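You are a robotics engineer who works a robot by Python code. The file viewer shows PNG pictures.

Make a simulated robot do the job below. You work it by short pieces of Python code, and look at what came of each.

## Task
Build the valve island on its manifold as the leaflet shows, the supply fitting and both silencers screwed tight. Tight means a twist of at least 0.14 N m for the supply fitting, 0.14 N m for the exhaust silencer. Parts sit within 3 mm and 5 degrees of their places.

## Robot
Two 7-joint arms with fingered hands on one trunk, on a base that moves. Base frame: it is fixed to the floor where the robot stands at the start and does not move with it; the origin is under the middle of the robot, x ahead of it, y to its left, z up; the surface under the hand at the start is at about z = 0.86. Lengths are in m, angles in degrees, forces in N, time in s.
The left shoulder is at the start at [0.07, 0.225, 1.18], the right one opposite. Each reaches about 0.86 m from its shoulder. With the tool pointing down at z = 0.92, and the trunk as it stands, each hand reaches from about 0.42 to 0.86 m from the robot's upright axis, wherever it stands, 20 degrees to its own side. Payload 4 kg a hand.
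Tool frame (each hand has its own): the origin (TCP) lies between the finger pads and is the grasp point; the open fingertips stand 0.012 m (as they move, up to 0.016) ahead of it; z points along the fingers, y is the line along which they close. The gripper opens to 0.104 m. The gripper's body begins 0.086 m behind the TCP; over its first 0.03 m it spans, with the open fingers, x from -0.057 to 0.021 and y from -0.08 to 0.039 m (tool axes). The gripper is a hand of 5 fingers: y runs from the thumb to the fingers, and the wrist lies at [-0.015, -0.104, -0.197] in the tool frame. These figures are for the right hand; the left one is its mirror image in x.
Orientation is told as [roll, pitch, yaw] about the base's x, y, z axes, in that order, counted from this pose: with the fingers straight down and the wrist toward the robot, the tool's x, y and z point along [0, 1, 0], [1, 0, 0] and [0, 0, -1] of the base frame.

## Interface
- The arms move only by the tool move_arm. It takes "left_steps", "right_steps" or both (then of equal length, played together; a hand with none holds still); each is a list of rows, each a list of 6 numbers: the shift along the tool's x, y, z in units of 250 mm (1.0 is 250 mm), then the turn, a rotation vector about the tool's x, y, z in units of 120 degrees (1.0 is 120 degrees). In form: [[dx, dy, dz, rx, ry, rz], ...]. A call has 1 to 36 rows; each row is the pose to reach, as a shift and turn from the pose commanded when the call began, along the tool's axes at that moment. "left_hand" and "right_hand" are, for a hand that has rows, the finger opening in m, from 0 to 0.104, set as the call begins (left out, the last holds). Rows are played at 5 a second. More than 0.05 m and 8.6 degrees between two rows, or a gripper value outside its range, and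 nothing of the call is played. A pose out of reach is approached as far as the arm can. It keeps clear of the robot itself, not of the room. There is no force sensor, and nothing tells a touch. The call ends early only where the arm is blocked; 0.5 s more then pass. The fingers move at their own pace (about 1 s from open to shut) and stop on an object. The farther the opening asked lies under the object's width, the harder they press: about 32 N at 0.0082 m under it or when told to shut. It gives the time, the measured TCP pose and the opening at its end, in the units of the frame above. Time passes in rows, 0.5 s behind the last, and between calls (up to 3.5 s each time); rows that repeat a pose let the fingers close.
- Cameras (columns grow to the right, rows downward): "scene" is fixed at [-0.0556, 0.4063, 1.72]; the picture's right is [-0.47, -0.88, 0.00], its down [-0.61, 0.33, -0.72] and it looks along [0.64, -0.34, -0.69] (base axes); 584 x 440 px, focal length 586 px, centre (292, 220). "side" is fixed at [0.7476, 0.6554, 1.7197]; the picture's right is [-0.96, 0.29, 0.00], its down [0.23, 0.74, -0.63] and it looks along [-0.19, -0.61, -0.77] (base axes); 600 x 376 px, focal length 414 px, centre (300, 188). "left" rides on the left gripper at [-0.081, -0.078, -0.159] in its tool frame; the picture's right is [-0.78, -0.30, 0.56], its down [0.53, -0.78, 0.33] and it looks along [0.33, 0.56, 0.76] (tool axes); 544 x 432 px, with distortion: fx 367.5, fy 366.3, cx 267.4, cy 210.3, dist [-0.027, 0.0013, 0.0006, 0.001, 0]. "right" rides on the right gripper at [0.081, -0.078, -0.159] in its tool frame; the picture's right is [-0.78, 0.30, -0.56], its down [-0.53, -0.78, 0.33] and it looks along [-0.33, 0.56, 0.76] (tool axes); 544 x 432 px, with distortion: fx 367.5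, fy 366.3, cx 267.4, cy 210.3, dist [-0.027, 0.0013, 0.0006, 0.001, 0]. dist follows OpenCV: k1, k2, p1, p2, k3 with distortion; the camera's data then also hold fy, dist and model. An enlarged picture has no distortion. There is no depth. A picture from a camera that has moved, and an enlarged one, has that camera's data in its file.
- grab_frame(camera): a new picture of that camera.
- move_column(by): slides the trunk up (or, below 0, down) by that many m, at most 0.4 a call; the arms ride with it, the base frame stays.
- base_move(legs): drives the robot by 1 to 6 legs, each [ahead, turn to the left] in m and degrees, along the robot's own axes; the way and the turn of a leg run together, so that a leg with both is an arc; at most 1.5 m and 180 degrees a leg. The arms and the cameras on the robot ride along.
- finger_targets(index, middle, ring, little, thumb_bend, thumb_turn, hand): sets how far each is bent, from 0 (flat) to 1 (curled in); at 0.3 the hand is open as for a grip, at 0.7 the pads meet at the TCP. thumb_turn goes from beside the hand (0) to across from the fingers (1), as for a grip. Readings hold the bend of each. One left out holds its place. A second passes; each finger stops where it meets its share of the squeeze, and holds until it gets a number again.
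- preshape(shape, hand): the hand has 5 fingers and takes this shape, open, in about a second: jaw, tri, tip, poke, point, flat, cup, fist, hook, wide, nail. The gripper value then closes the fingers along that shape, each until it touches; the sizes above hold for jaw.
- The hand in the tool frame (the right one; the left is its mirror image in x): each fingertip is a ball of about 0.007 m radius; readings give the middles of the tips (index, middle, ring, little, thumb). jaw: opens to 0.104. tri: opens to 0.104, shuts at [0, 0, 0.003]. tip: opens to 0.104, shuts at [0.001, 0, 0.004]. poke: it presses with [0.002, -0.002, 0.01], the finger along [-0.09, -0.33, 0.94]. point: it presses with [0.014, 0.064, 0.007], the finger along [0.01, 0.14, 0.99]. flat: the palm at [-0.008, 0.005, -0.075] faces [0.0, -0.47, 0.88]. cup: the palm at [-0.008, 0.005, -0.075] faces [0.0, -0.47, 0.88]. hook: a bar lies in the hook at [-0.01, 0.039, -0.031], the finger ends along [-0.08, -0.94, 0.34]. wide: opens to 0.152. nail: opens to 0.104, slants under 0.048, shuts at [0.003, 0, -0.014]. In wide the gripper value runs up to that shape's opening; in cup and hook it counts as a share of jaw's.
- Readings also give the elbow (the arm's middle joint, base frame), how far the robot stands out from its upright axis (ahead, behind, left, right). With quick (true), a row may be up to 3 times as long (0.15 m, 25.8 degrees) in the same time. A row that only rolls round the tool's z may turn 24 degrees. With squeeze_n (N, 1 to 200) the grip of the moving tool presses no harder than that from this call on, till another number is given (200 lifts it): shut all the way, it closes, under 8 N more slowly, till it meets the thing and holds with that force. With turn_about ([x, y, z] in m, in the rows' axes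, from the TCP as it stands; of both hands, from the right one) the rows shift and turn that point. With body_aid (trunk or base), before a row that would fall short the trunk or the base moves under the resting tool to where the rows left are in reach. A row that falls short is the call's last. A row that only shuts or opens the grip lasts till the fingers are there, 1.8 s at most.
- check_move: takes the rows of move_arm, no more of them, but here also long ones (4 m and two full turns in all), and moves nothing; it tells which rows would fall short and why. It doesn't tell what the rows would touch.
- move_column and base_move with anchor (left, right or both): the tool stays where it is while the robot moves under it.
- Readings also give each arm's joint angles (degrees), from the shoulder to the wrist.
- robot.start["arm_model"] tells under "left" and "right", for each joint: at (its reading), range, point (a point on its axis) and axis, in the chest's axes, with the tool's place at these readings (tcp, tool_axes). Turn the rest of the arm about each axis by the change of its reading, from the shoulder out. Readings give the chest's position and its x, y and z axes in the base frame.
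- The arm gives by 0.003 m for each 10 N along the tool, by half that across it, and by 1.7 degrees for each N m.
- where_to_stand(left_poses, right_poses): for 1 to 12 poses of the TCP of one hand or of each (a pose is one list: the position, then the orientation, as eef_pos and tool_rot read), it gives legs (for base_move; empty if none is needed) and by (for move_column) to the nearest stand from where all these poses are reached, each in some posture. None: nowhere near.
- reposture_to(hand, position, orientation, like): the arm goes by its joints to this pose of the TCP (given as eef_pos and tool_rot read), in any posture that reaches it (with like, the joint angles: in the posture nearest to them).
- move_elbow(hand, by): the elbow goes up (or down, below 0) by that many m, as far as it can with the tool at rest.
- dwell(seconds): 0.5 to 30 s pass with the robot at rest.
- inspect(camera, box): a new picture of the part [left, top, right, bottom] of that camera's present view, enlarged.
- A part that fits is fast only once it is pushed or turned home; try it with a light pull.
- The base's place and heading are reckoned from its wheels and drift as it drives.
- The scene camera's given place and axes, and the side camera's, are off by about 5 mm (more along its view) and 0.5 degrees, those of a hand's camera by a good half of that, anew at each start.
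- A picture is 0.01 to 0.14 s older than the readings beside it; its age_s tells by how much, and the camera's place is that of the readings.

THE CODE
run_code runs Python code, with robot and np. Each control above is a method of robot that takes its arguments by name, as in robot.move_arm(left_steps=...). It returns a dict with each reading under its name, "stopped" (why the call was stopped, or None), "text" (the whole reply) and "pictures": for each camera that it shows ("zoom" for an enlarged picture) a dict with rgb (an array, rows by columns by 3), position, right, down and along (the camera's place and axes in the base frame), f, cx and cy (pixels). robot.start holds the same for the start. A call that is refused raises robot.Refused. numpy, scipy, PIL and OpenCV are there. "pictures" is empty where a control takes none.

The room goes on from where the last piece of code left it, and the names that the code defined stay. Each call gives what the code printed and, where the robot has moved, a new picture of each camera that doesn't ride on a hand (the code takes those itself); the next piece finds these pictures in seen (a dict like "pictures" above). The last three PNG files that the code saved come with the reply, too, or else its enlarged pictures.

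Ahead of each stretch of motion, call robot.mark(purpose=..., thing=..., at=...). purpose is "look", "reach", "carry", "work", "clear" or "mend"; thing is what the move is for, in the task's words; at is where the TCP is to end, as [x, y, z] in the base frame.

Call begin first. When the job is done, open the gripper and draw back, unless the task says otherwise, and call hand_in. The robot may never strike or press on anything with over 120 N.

Request:
begin()

```text
The code runs in /workdir/runs/start0.
t: 0.0
left_eef_pos: [0.4475, 0.3861, 1.1443]
left_tool_rot: [0.0, 0.0, -0.1]
left_finger_gap: 0.1038
left_shape: jaw
left_bend: [0.3, 0.3, 0.3, 0.3, 0.3, 0.97]
left_fingertips: [[-0.0056, 0.0573, 0.0027], [0.0117, 0.0587, 0.0036], [0.0276, 0.0596, 0.0003], [0.043, 0.057, -0.0184], [-0.0005, -0.0596, 0.0017]]
left_joint angles: [51.4, 72.9, -10.6, 118.1, 77.2, -101.5, 30.6]
left_elbow: [0.1631, 0.5384, 1.1331]
right_eef_pos: [0.4342, -0.0815, 1.1519]
right_tool_rot: [0.1, 0.0, 0.0]
right_finger_gap: 0.1035
right_shape: jaw
right_bend: [0.3, 0.3, 0.3, 0.3, 0.3, 0.97]
right_fingertips: [[0.0056, 0.0578, 0.0024], [-0.0115, 0.059, 0.0036], [-0.0278, 0.059, 0.0002], [-0.0428, 0.0567, -0.0195], [-0.0003, -0.0591, 0.0019]]
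right_joint angles: [95.2, 30.0, -59.5, 124.2, 73.1, -115.2, 83.0]
right_elbow: [0.3615, -0.373, 1.2184]
trunk travel left (down, up): [-0.675, 0.265]
robot x, y, heading: [0.0022, -0.0005, 0.0]
stands out: [0.524, 0.27, 0.616, 0.45]
chest position: [0.0008, 0.0008, 1.1794]
chest axes: [[1.0, 0.0, -0.0002], [0.0, 1.0, -0.0001], [0.0002, 0.0001, 1.0]]
at 0 s; pictures: scene, side
```

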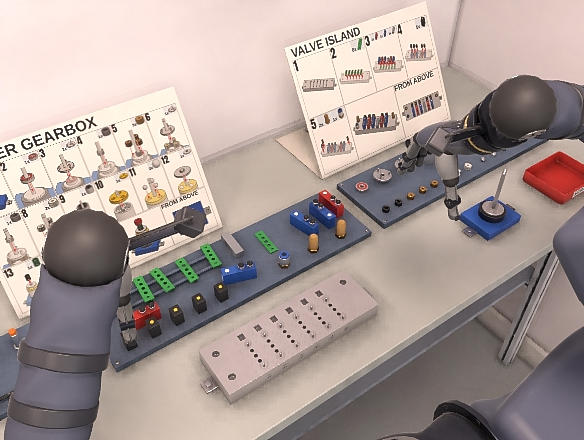

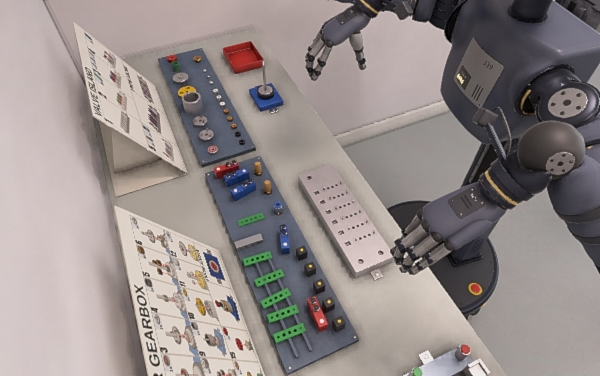

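```python
from PIL import Image
import cv2
def save(p,name):
    Image.fromarray(p['rgb'] if isinstance(p,dict) else p).save(name)
r=robot.inspect(camera='scene',box=[280,0,460,180])
print(r['text']); p=r['pictures']['zoom']; print({k:v for k,v in p.items() if k!='rgb'}, p['rgb'].shape)
save(p,'leaf.png')
r=robot.inspect(camera='scene',box=[100,180,380,400]); save(r['pictures']['zoom'],'b.png')
r=robot.inspect(camera='side',box=[190,140,420,376]); save(r['pictures']['zoom'],'c.png')
print(robot.start.keys()); print(robot.start['arm_model'])
```

```text
2.44 times; it has an f, cx and cy of its own
{'position': array([-0.0556,  0.4063,  1.72  ]), 'right': array([-0.469 , -0.8832,  0.    ]), 'down': array([-0.6123,  0.3251, -0.7207]), 'along': array([ 0.6365, -0.338 , -0.6932]), 'f': 1431.5, 'cx': 101.3, 'cy': 537.8, 'age_s': 0.044} (440, 584, 3)
dict_keys(['stopped', 'text', 't', 'left_eef_pos', 'left_tool_rot', 'left_finger_gap', 'left_shape', 'left_bend', 'left_fingertips', 'left_joint angles', 'left_elbow', 'right_eef_pos', 'right_tool_rot', 'right_finger_gap', 'right_shape', 'right_bend', 'right_fingertips', 'right_joint angles', 'right_elbow', 'trunk travel left (down, up)', 'robot x, y, heading', 'stands out', 'chest position', 'chest axes', 'pictures', 'arm_model'])
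{'left': {'at': [51.37, 72.88, -10.57, 118.13, 77.23, -101.52, 30.56], 'range': [[-66.0, 170.0], [-23.0, 147.0], [-147.0, 147.0], [2.0, 144.0], [-164.0, 164.0], [-115.0, 115.0], [-172.0, 172.0]], 'point': [[0.0698, 0.1548, 0.0001], [0.0698, 0.2248, 0.0001], [0.0926, 0.3195, -0.0181], [0.1607, 0.5391, -0.0473], [0.2268, 0.5061, 0.0219], [0.3434, 0.401, 0.1625], [0.3765, 0.401, 0.1186]], 'axis': [[0.0, -1.0, -0.0001], [0.6241, -0.0001, 0.7813], [-0.23, -0.9557, 0.1836], [0.6195, -0.2893, -0.7297], [-0.5534, 0.4984, -0.6674], [-0.4061, -0.861, -0.3062], [-0.602, -0.0001, 0.7985]], 'slides': [False, False, False, False, False, False, False], 'tcp': [0.4479, 0.386, -0.0347], 'tool_axes': [[0.0001, 1.0, 0.0001], [1.0, -0.0001, 0.0003], [0.0003, 0.0001, -1.0]]}, 'right': {'at': [95.16, 30.0, -59.52, 124.19, 73.08, -115.17, 82.98], 'range': [[-66.0, 170.0], [-23.0, 147.0], [-147.0, 147.0], [2.0, 144.0], [-164.0, 164.0], [-115.0, 115.0], [-172.0, 172.0]], 'point': [[0.0698, -0.1552, 0.0001], [0.0698, -0.2252, 0.0], [0.1552, -0.2746, 0.0078], [0.3621, -0.3752, 0.0367], [0.3641, -0.286, 0.0844], [0.3287, -0.0966, 0.17], [0.3618, -0.0966, 0.1261]], 'axis': [[0.0, -1.0, -0.0001], [0.0902, 0.0001, -0.9959], [0.8625, -0.4999, 0.078], [-0.3303, -0.4395, 0.8353], [-0.1677, 0.8982, 0.4063], [0.7926, -0.1223, 0.5974], [0.6019, 0.0001, -0.7986]], 'slides': [False, False, False, False, False, False, False], 'tcp': [0.4332, -0.0816, -0.0272], 'tool_axes': [[0.0, 1.0, 0.0002], [1.0, 0.0, 0.0001], [0.0001, 0.0002, -1.0]]}}
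at 0 s; pictures: leaf.png, b.png, c.png
```

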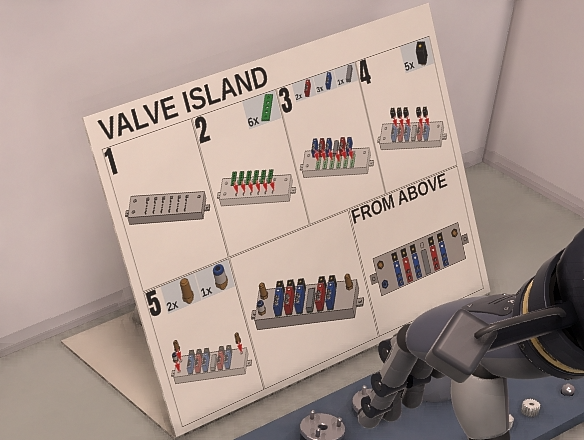

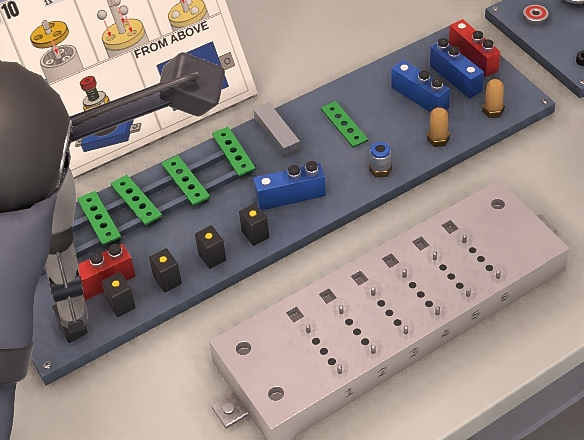

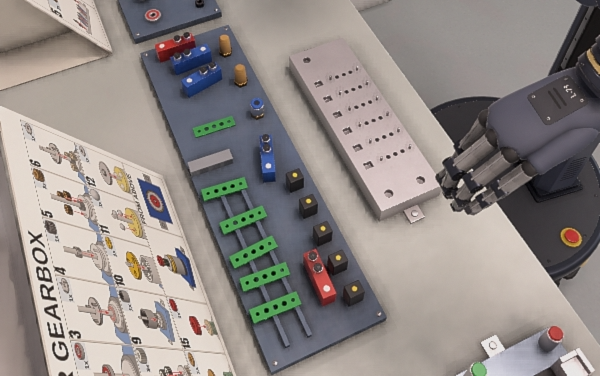

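```python
def zoom(cam,box):
    return robot.inspect(camera=cam,box=box)['pictures']['zoom']
def up(a,k=2): return cv2.resize(a,None,fx=k,fy=k,interpolation=cv2.INTER_CUBIC)
a=zoom('scene',[335,15,435,90]); save(up(a['rgb']),'l1.png')
a=zoom('scene',[350,75,450,150]); save(up(a['rgb']),'l2.png')
a=zoom('scene',[300,95,400,170]); save(up(a['rgb']),'l3.png')
```

```text
at 0 s; pictures: l1.png, l2.png, l3.png
```

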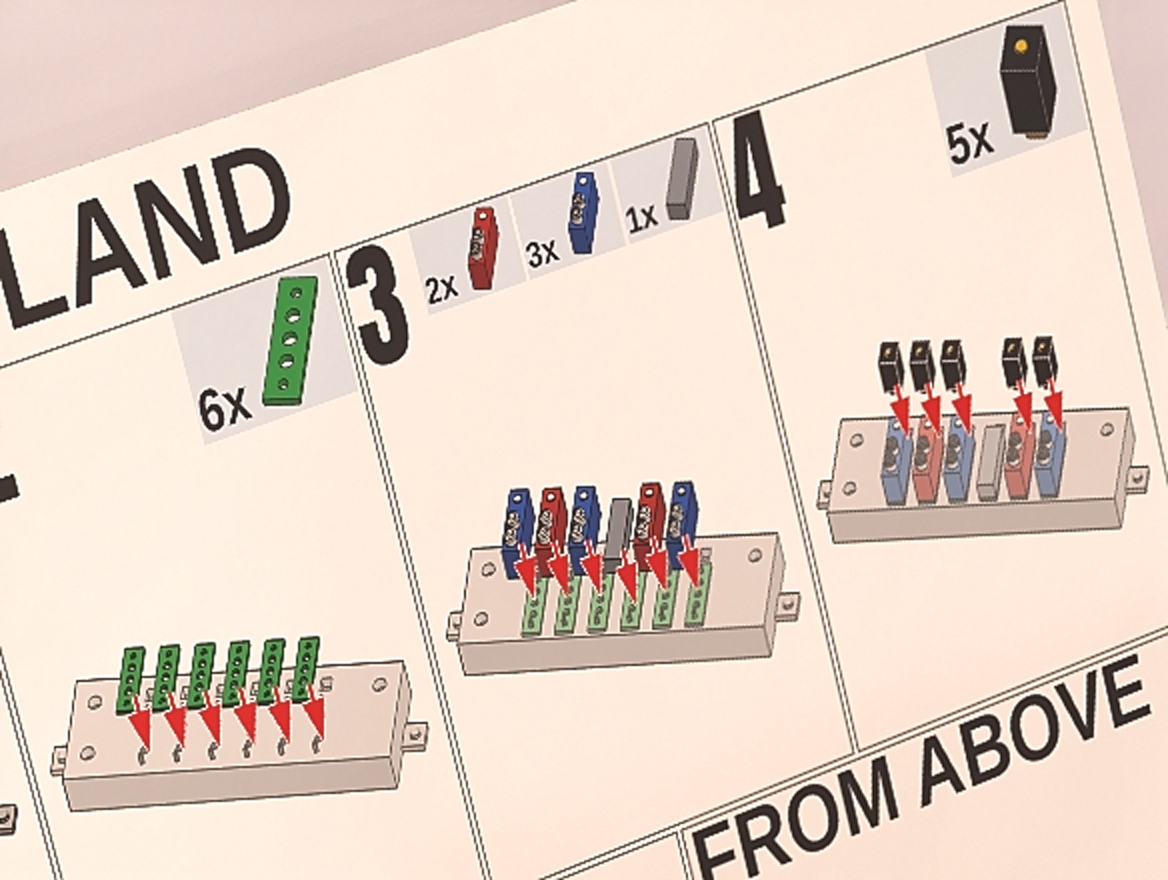

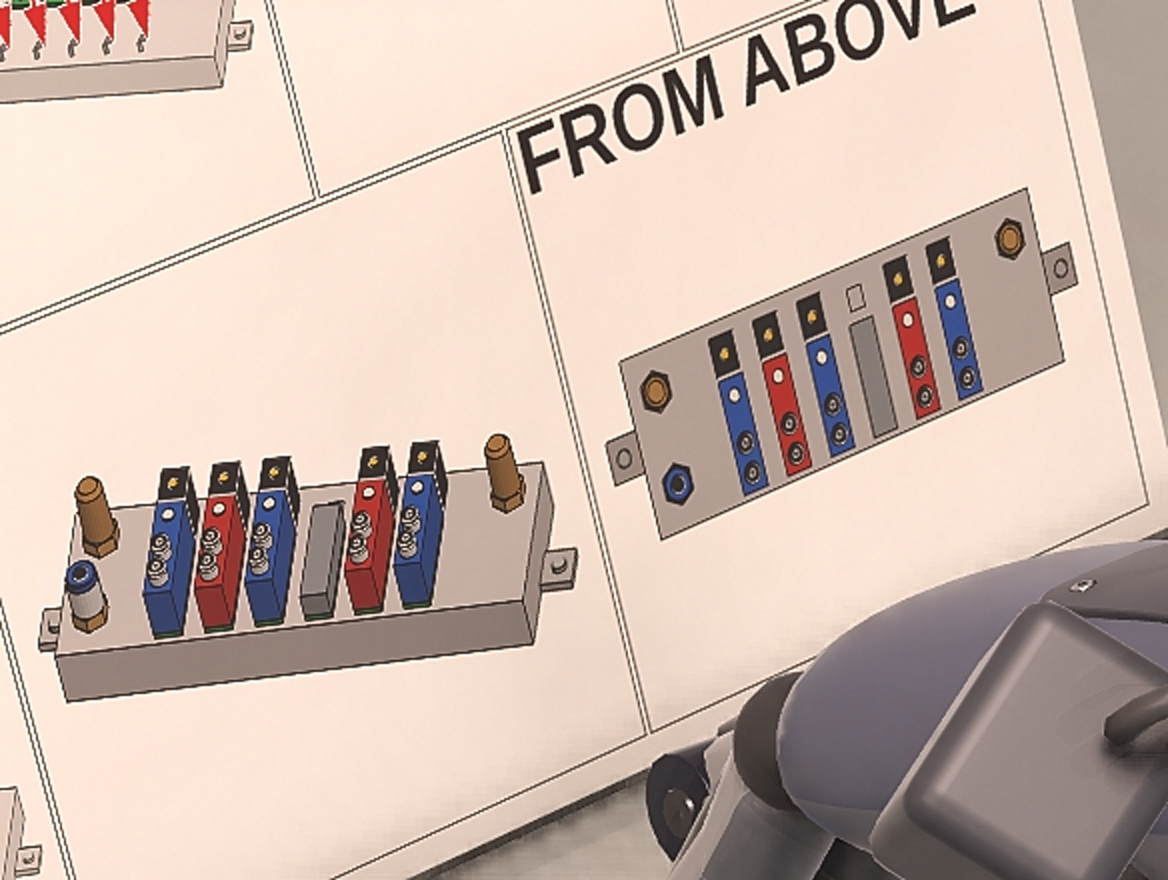

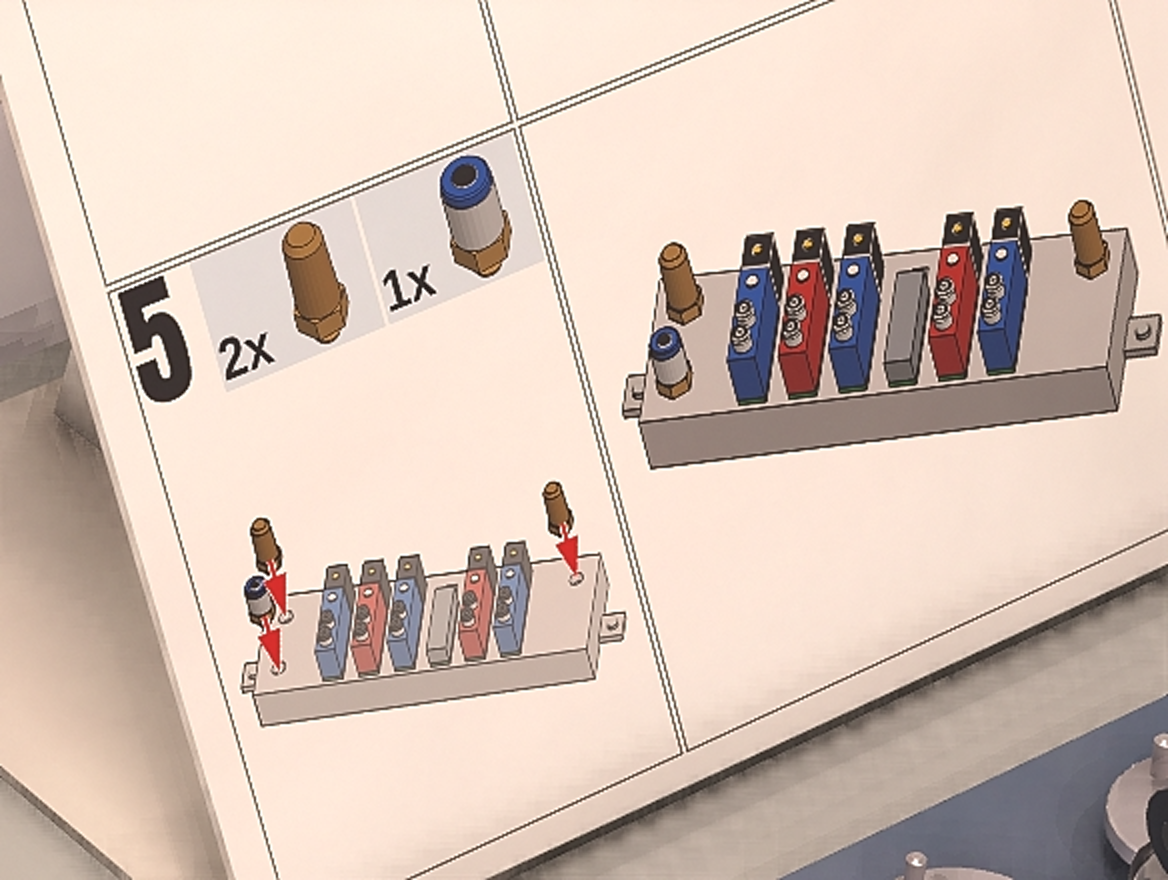

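```python
Z={}
Z['m1']=zoom('scene',[195,310,315,400]); save(up(Z['m1']['rgb']),'l1.png')
Z['m2']=zoom('scene',[270,260,390,350]); save(up(Z['m2']['rgb']),'l2.png')
Z['m3']=zoom('side',[285,155,415,285]); save(up(Z['m3']['rgb']),'l3.png')
for k in Z: print({a:v for a,v in Z[k].items() if a!='rgb'},Z[k]['rgb'].shape)
```

```text
{'position': array([-0.0556,  0.4063,  1.72  ]), 'right': array([-0.469 , -0.8832,  0.    ]), 'down': array([-0.6123,  0.3251, -0.7207]), 'along': array([ 0.6365, -0.338 , -0.6932]), 'f': 2850.0, 'cx': 472.1, 'cy': -437.0, 'age_s': 0.044} (440, 584, 3)
{'position': array([-0.0556,  0.4063,  1.72  ]), 'right': array([-0.469 , -0.8832,  0.    ]), 'down': array([-0.6123,  0.3251, -0.7207]), 'along': array([ 0.6365, -0.338 , -0.6932]), 'f': 2850.0, 'cx': 107.1, 'cy': -193.7, 'age_s': 0.044} (440, 584, 3)
{'position': array([0.7476, 0.6554, 1.7197]), 'right': array([-0.9558,  0.2941,  0.    ]), 'down': array([ 0.2276,  0.7398, -0.6331]), 'along': array([-0.1862, -0.6051, -0.774 ]), 'f': 1197.3, 'cx': 155.4, 'cy': 95.4, 'age_s': 0.045} (376, 600, 3)
at 0 s; pictures: l1.png, l2.png, l3.png
```

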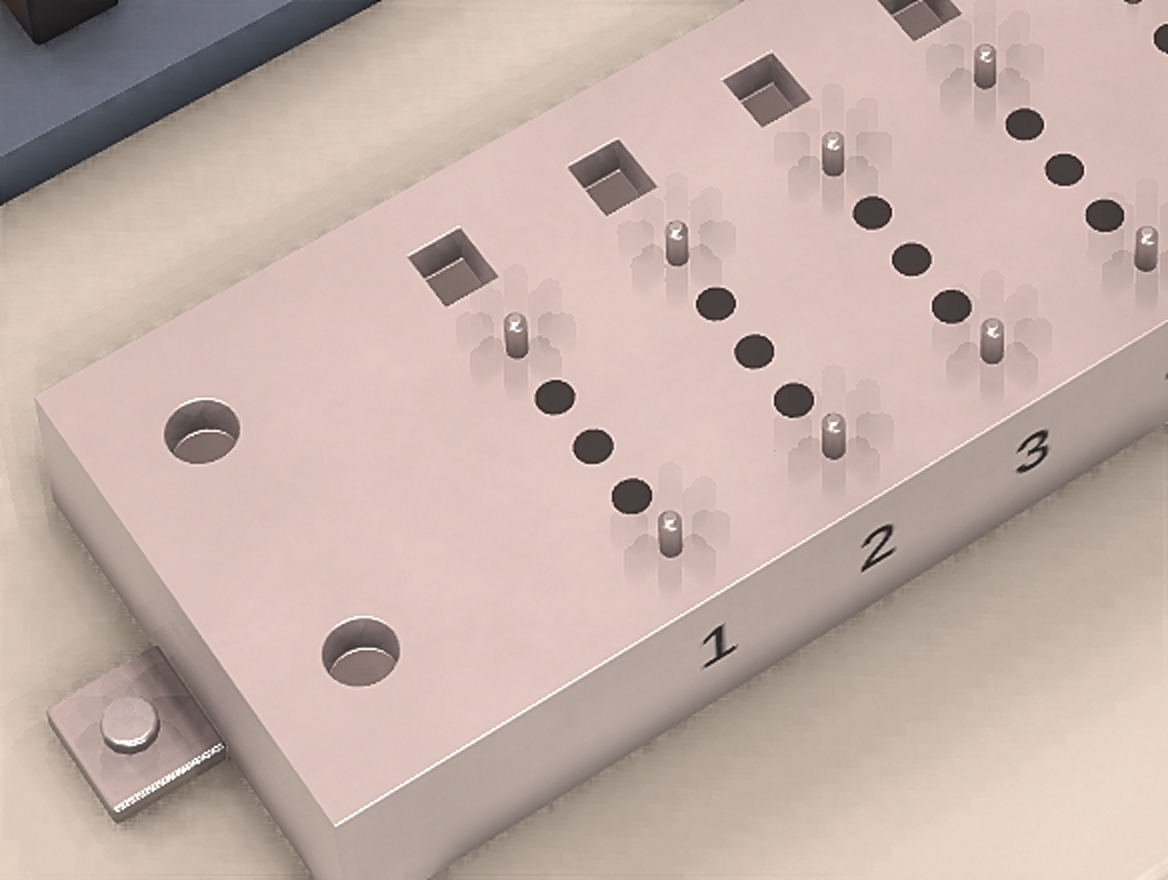

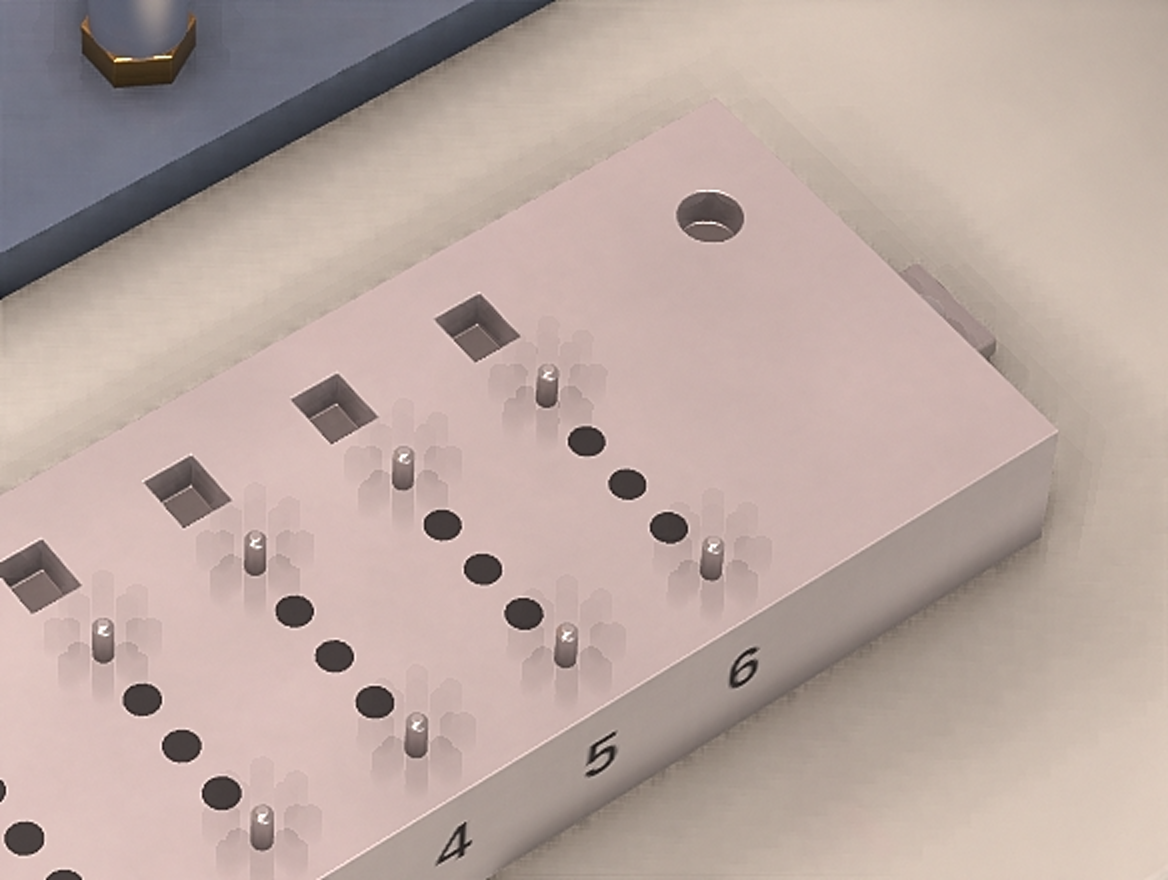

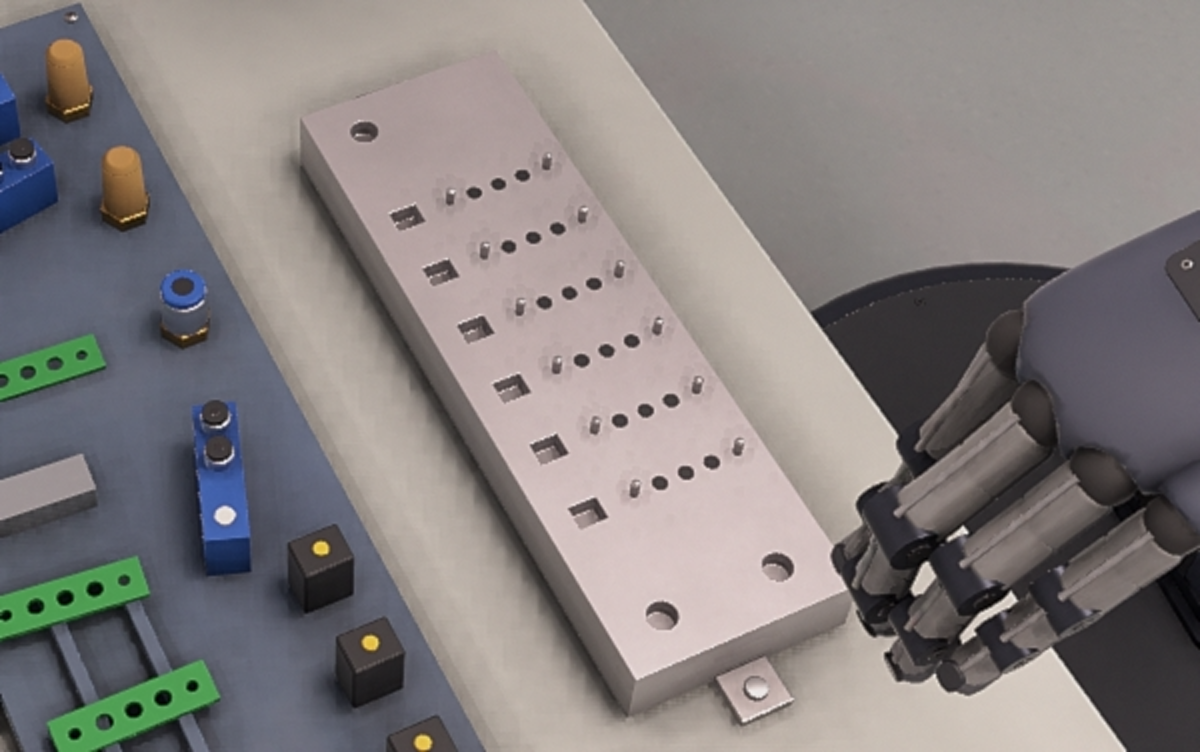

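```python
Z['t1']=zoom('scene',[120,235,250,345]); save(up(Z['t1']['rgb']),'l1.png')
Z['t2']=zoom('scene',[210,205,320,290]); save(up(Z['t2']['rgb']),'l2.png')
Z['t3']=zoom('scene',[270,180,380,265]); save(up(Z['t3']['rgb']),'l3.png')
```

```text
at 0 s; pictures: l1.png, l2.png, l3.png
```

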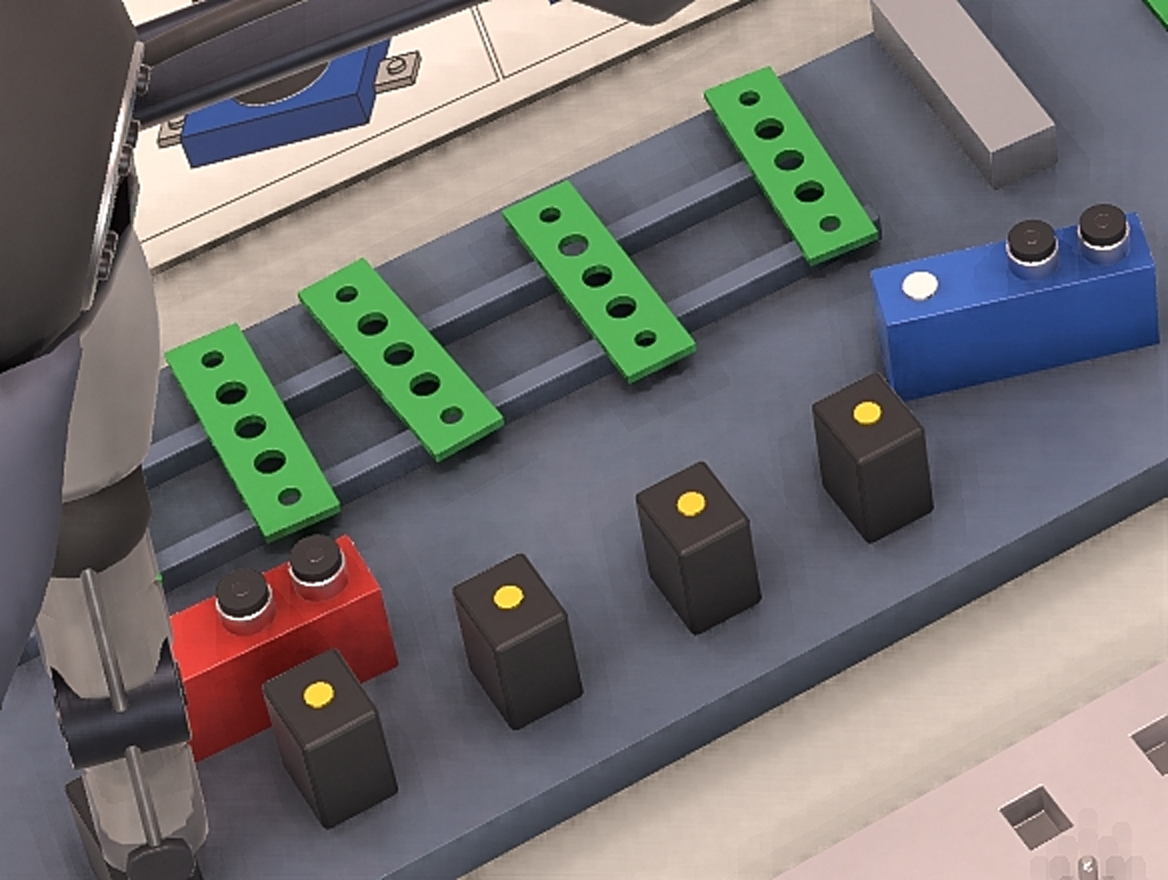

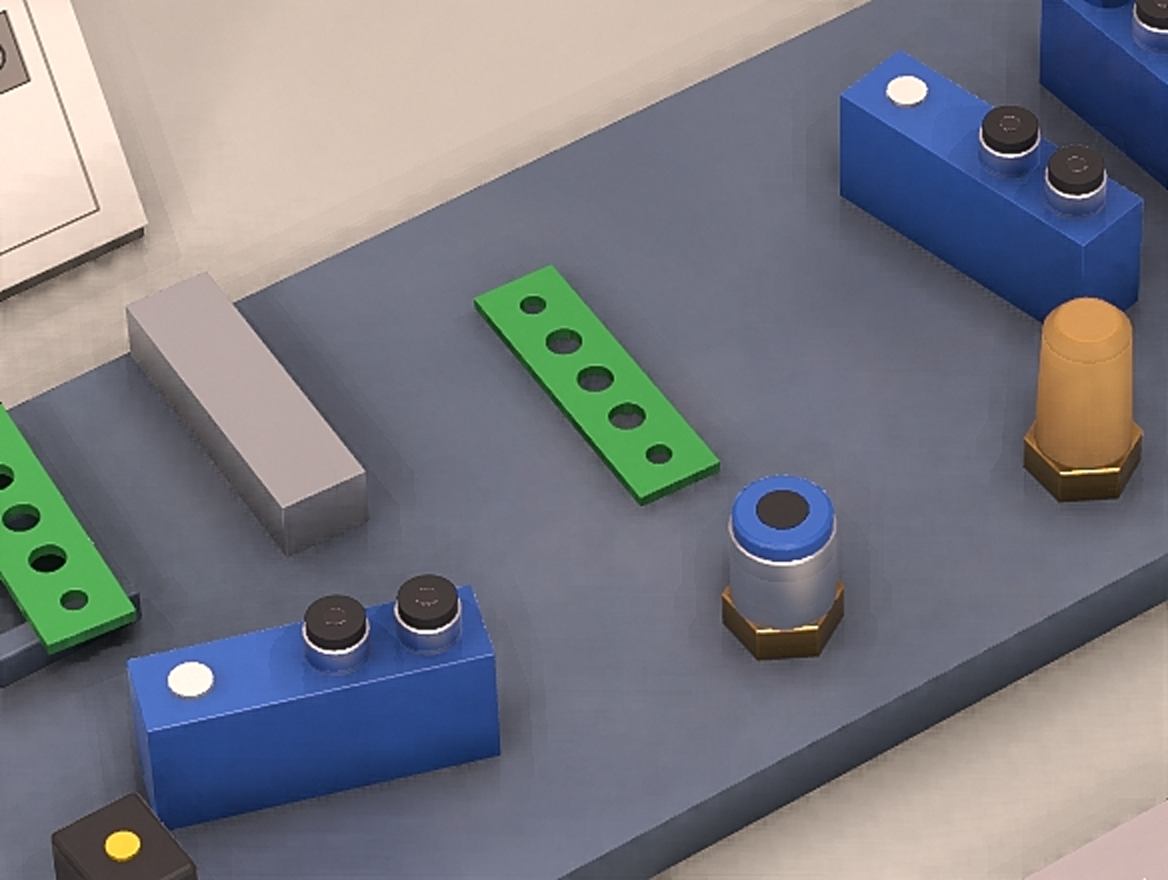

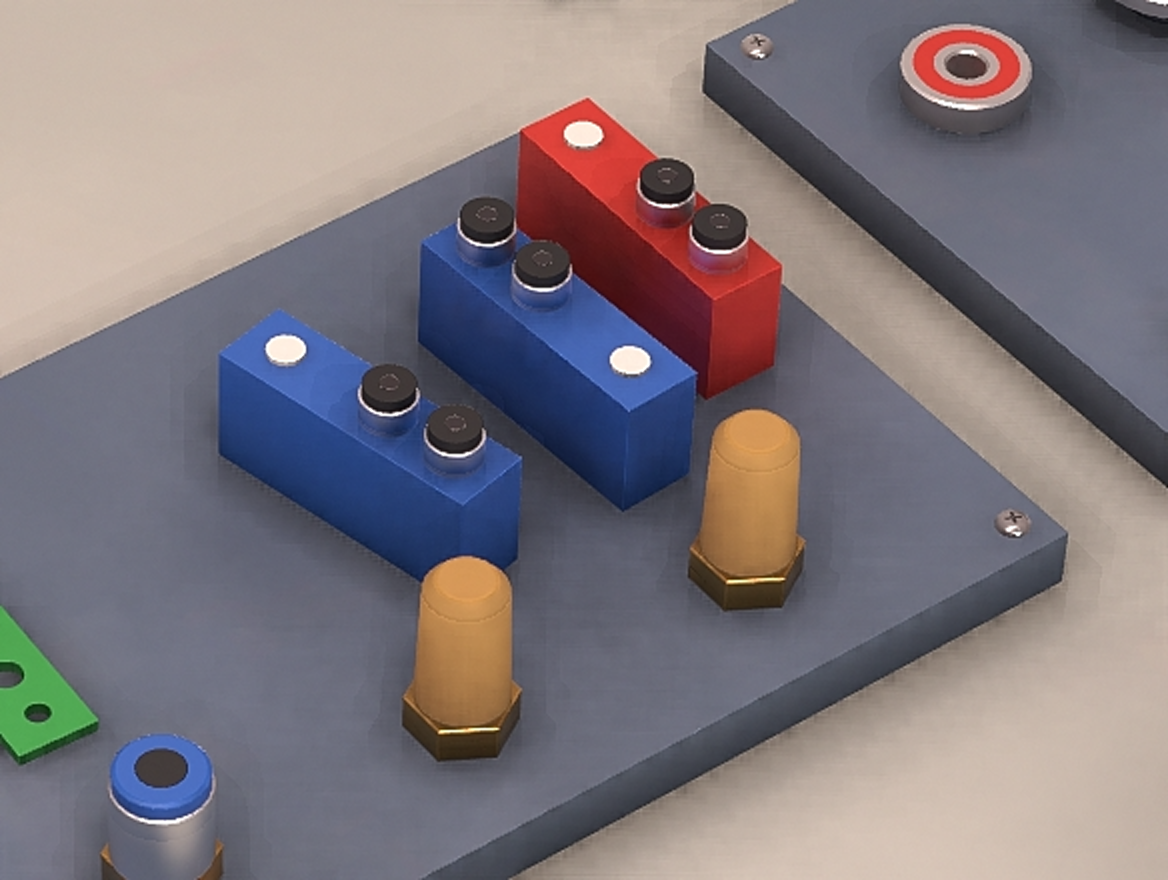

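```python
Z['s1']=zoom('side',[200,150,320,225]); save(up(Z['s1']['rgb']),'l1.png')
Z['s2']=zoom('side',[220,205,340,280]); save(up(Z['s2']['rgb']),'l2.png')
Z['s3']=zoom('side',[235,265,365,350]); save(up(Z['s3']['rgb']),'l3.png')
```

```text
at 0 s; pictures: l1.png, l2.png, l3.png
```

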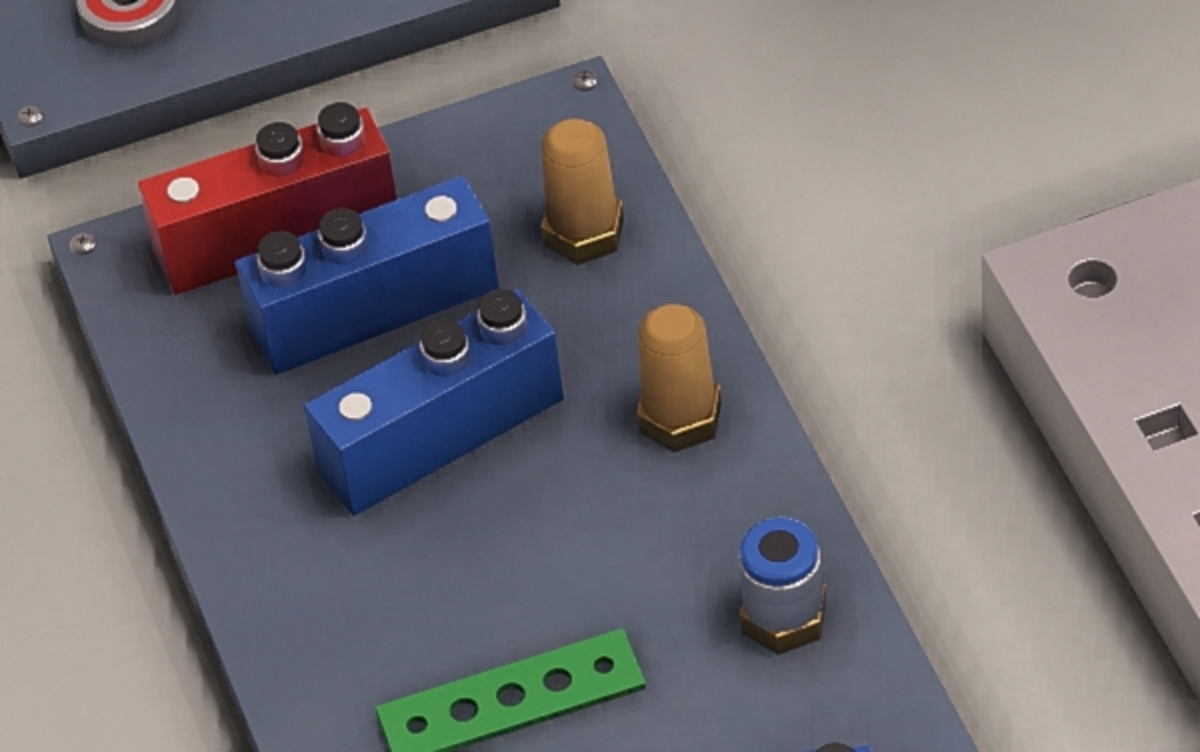

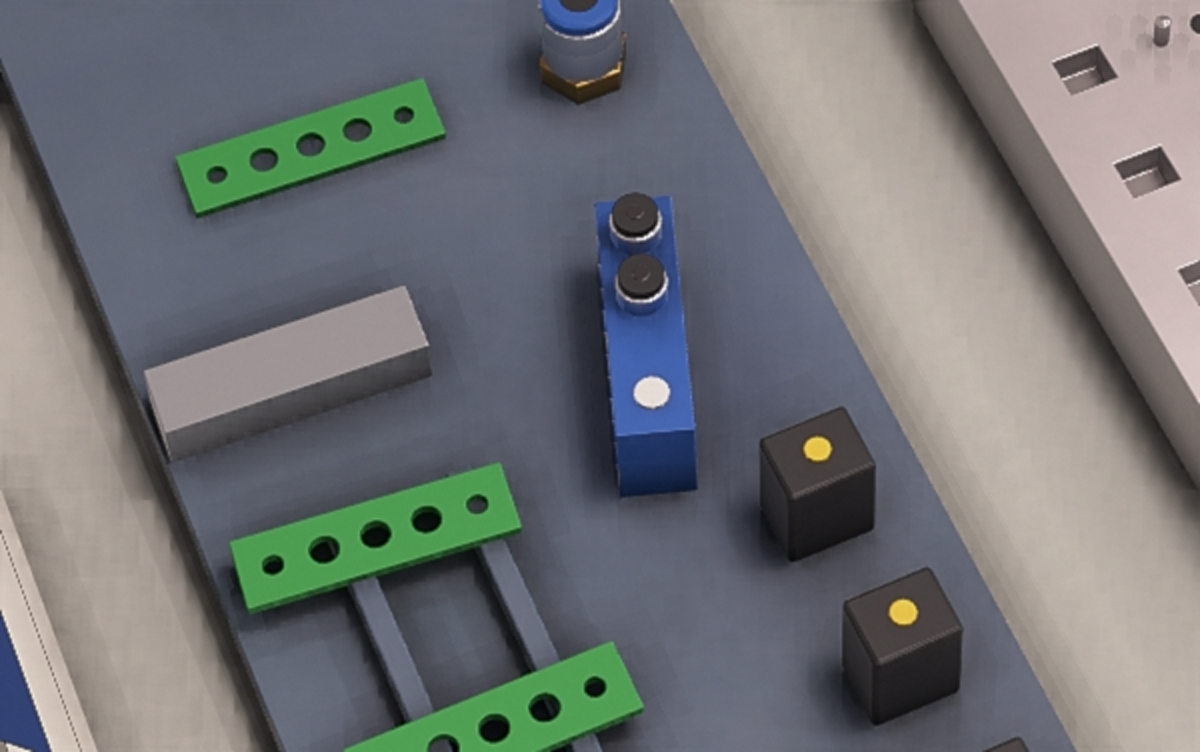

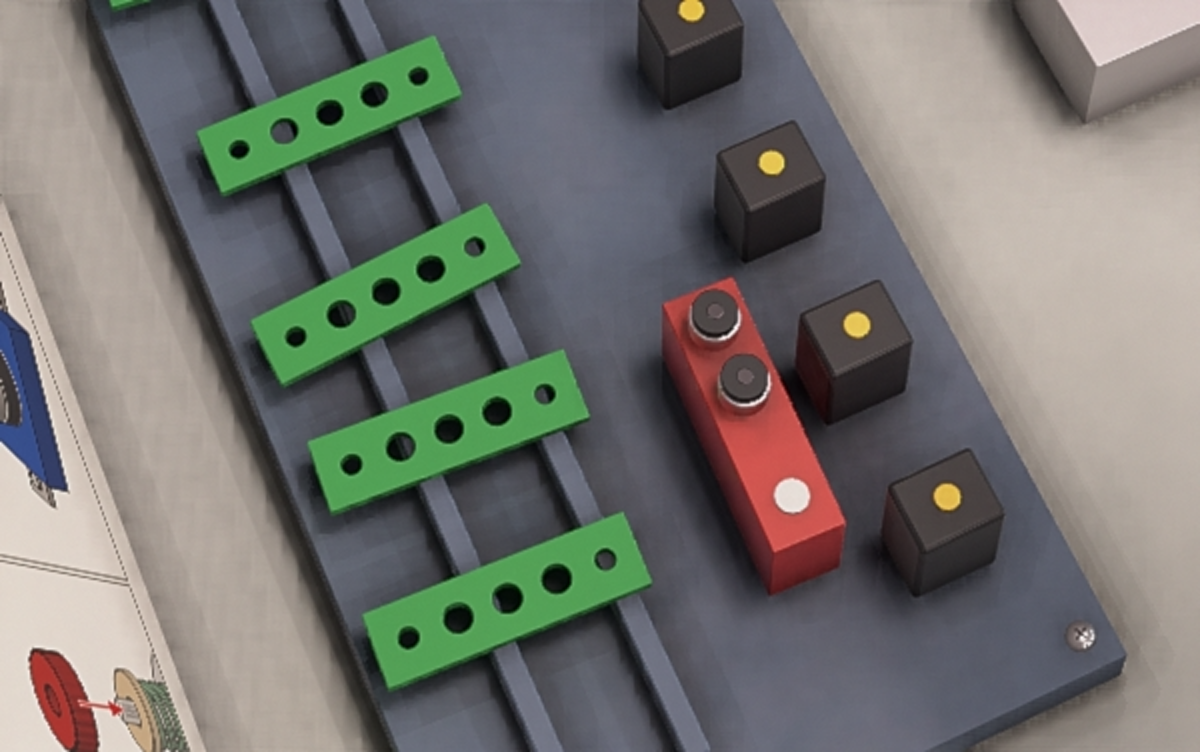

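```python
from scipy.spatial.transform import Rotation as Rot
from scipy.optimize import least_squares
np.set_printoptions(precision=4,suppress=True,linewidth=160)
def camR(p):
    M=np.stack([p['right'],p['down'],p['along']],1).astype(float)
    U,S,Vt=np.linalg.svd(M); return U@Vt
def nrm(p,u,v,k=2):
    return np.array([((u+.5)/k-p['cx'])/p['f'],((v+.5)/k-p['cy'])/p['f']])
# correspondences (name, scene zoom,u,v, side zoom,u,v) in 2x pixels
C=[('holeL_far','m1',202,431,'m3',661,615),('holeL_near','m1',361,651,'m3',777,567),('holeR','m2',710,216,'m3',363,131),
('p1a','m1',555,397,'m3',659,483),('p1b','m1',593,446,'m3',685,472),('p1c','m1',632,496,'m3',711,462),
('p2a','m1',716,303,'m3',619,420),('p2b','m1',754,351,'m3',645,410),('p2c','m1',793,400,'m3',671,400),
('p3a','m1',872,212,'m3',581,360),('p3b','m1',911,259,'m3',606,350),('p3c','m1',951,306,'m3',631,341),
('p4a','m2',294,611,'m3',544,302),('p4b','m2',334,656,'m3',569,293),('p4c','m2',374,702,'m3',594,283),
('p5a','m2',442,525,'m3',508,246),('p5b','m2',483,569,'m3',533,237),('p5c','m2',523,613,'m3',557,228),
('p6a','m2',586,441,'m3',474,192),('p6b','m2',627,484,'m3',498,183),('p6c','m2',668,527,'m3',522,175),
('mcLfar','m1',36,401,'m3',634,682),('mcRfar','m2',716,98,'m3',301,119),('mcRnear','m2',1057,431,'m3',495,51),
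('redR_dot','t3',583,134,'s1',183,189),('blue2_dot','t3',629,360,'s1',441,208),('blue1_dot','t3',286,350,'s1',355,406),
('blue0_dot','t2',191,679,'s2',651,392),('coil5','t1',867,412,'s2',817,448),('coil4','t1',691,503,'s2',903,611),
('coil3','t1',508,597,'s3',771,162),('coil2','t1',318,694,'s3',856,324),
('g6far','t2',533,305,'s2',217,174),('g6near','t2',658,454,'s2',403,115),('g6mid','t2',595,378,'s2',310,144),
('g5far','t1',749,98,'s2',272,564),('g5near','t1',829,223,'s2',477,504),
('g4far','t1',549,214,'s3',239,149),('g4near','t1',645,338,'s3',418,76),
('g3far','t1',346,293,'s3',296,336),('g3near','t1',451,415,'s3',474,245),
('g2far','t1',212,359,'s3',351,464),('g2near','t1',289,496,'s3',545,393),
('fit_top','t2',782,509,'s1',778,546),('sil1_top','t3',466,579,'s1',671,323),('sil2_top','t3',755,431,'s1',573,136),
('trayscrew','t3',1013,522,'s1',584,79),('traycorner','t3',1067,533,'s1',602,58),('tray2screw','t3',757,45,'s1',29,115),
('blank_a','t2',127,308,'s2',166,432),('blank_b','t2',206,272,'s2',145,372),('blank_c','t2',365,473,'s2',406,287),('blank_d','t2',284,508,'s2',429,344),
('redR_c1','t3',520,131,'s1',157,232),('redR_c2','t3',588,98,'s1',139,183),('redR_c3','t3',781,265,'s1',369,110),('redR_c4','t3',712,299,'s1',390,152),
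('redL_f1','t1',316,554,'s3',714,311),('redL_f2','t1',241,588,'s3',745,376),
('blue0_f1','t2',428,595,'s2',635,211),('blue0_f2','t2',335,616,'s2',640,272),
('blue1_f1','t3',455,424,'s1',501,305),('blue1_f2','t3',389,383,'s1',443,337),
('blue2_f1','t3',486,214,'s1',280,247),('blue2_f2','t3',542,259,'s1',341,224),
('redR_f1','t3',719,222,'s1',339,117),('redR_f2','t3',667,176,'s1',278,137),
]
cam0={'scene':(np.array(Z['m1']['position']),camR(Z['m1'])),'side':(np.array(Z['m3']['position']),camR(Z['m3']))}
def tri(rays):
    A=np.zeros((3,3));b=np.zeros(3)
    for o,d in rays:
        d=d/np.linalg.norm(d);P=np.eye(3)-np.outer(d,d);A+=P;b+=P@o
    x=np.linalg.solve(A,b)
    return x,max(np.linalg.norm(np.cross(x-o,d/np.linalg.norm(d))) for o,d in rays)
for c in C:
    n1=nrm(Z[c[1]],c[2],c[3]);n2=nrm(Z[c[4]],c[5],c[6])
    x,e=tri([(cam0['scene'][0],cam0['scene'][1]@[*n1,1]),(cam0['side'][0],cam0['side'][1]@[*n2,1])])
    print(c[0],x,round(e*1000,2))
```

```text
holeL_far [0.4814 0.2597 0.8964] 4.22
holeL_near [0.4299 0.2532 0.8969] 3.93
holeR [ 0.516  -0.0069  0.8967] 5.83
p1a [0.4594 0.2042 0.8969] 4.4
p1b [0.4475 0.2027 0.8972] 4.46
p1c [0.4356 0.2012 0.8972] 4.33
p2a [0.4636 0.1716 0.8971] 4.64
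p2b [0.4516 0.1703 0.8974] 4.61
p2c [0.4396 0.1689 0.8977] 4.57
p3a [0.4677 0.1392 0.8974] 4.77
p3b [0.4559 0.1377 0.8975] 4.87
p3c [0.4441 0.1362 0.8974] 4.72
p4a [0.4719 0.1066 0.8974] 5.03
p4b [0.46   0.1052 0.8974] 4.9
p4c [0.448  0.1038 0.8979] 5.01
p5a [0.4762 0.074  0.8974] 5.29
p5b [0.4641 0.0726 0.8976] 5.18
p5c [0.4524 0.0711 0.8978] 5.21
p6a [0.4803 0.0416 0.8977] 5.46
p6b [0.4684 0.04   0.8978] 5.52
p6c [0.4567 0.0386 0.8978] 5.36
mcLfar [0.5015 0.282  0.894 ] 4.04
mcRfar [ 0.5407 -0.023   0.8963] 5.3
mcRnear [ 0.4426 -0.0355  0.8972] 5.54
redR_dot [ 0.7371 -0.0974  0.9064] 6.55
blue2_dot [ 0.6739 -0.0708  0.907 ] 6.26
blue1_dot [ 0.7086 -0.0131  0.906 ] 6.04
blue0_dot [0.6321 0.1733 0.9063] 4.81
coil5 [0.6007 0.1997 0.9086] 4.66
coil4 [0.5949 0.2441 0.9085] 4.45
coil3 [0.5892 0.2886 0.9083] 4.23
coil2 [0.5835 0.3331 0.9083] 4.01
g6far [0.7129 0.0676 0.8799] 5.64
g6near [0.6653 0.0641 0.8803] 5.63
g6mid [0.6892 0.0657 0.8801] 5.64
g5far [0.7237 0.1807 0.8874] 5.1
g5near [0.6756 0.1795 0.8881] 4.95
g4far [0.7097 0.2377 0.8877] 4.67
g4near [0.6622 0.2315 0.8879] 4.62
g3far [0.7081 0.2887 0.8877] 4.4
g3near [0.6611 0.2792 0.8879] 4.59
g2far [0.7035 0.3227 0.8872] 4.29
g2near [0.6554 0.3197 0.8879] 4.2
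fit_top [0.6187 0.0614 0.9078] 5.47
sil1_top [ 0.6276 -0.0075  0.9168] 5.78
sil2_top [ 0.6364 -0.0761  0.9172] 6.27
trayscrew [ 0.6233 -0.1305  0.8793] 6.7
traycorner [ 0.6165 -0.1386  0.878 ] 6.33
tray2screw [ 0.7725 -0.1629  0.8781] 7.05
blank_a [0.7396 0.1414 0.8897] 5.31
blank_b [0.7411 0.1242 0.8901] 5.22
blank_c [0.6774 0.1194 0.8906] 5.12
blank_d [0.676  0.1366 0.8909] 5.11
redR_c1 [ 0.7463 -0.0877  0.9035] 6.1
redR_c2 [ 0.7479 -0.1048  0.9047] 6.34
redR_c3 [ 0.6848 -0.1124  0.9054] 6.09
redR_c4 [ 0.6825 -0.0951  0.9059] 6.36
redL_f1 [0.6151 0.3224 0.9137] 3.85
redL_f2 [0.6133 0.3396 0.9142] 3.79
blue0_f1 [0.6235 0.1303 0.9148] 4.94
blue0_f2 [0.6269 0.1469 0.9146] 5.03
blue1_f1 [ 0.667  -0.0275  0.9146] 6.0
blue1_f2 [ 0.6833 -0.022   0.9141] 5.9
blue2_f1 [ 0.7169 -0.0628  0.9147] 6.3
blue2_f2 [ 0.7004 -0.0662  0.9145] 6.3
redR_f1 [ 0.6935 -0.1029  0.9147] 6.54
redR_f2 [ 0.7102 -0.1008  0.9145] 6.45
at 0 s; pictures: none, as the robot has not moved
```

```python
r=robot.grab_frame(camera='left'); print(r['text']); L0=r['pictures']['left']; save(up(L0['rgb']),'l1.png')
r=robot.grab_frame(camera='right'); R0=r['pictures']['right']; save(up(R0['rgb']),'l2.png')
print({a:v for a,v in L0.items() if a!='rgb'});print({a:v for a,v in R0.items() if a!='rgb'})
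```

```text
taken
{'position': array([0.3711, 0.3054, 1.3045]), 'right': array([-0.296 , -0.7761, -0.5567]), 'down': array([-0.7768,  0.5348, -0.3326]), 'along': array([ 0.5558,  0.3341, -0.7612]), 'f': 367.5, 'cx': 267.4, 'cy': 210.3, 'fy': 366.3, 'dist': array([-0.027 ,  0.0013,  0.0006,  0.001 ,  0.    ]), 'model': 'radial', 'age_s': 0.045}
{'position': array([ 0.3556, -0.0013,  1.3114]), 'right': array([ 0.2959, -0.7753,  0.558 ]), 'down': array([-0.7766, -0.5353, -0.3319]), 'along': array([ 0.5561, -0.3351, -0.7606]), 'f': 367.5, 'cx': 267.4, 'cy': 210.3, 'fy': 366.3, 'dist': array([-0.027 ,  0.0013,  0.0006,  0.001 ,  0.    ]), 'model': 'radial', 'age_s': 0.046}
at 0 s; pictures: l1.png, l2.png
```

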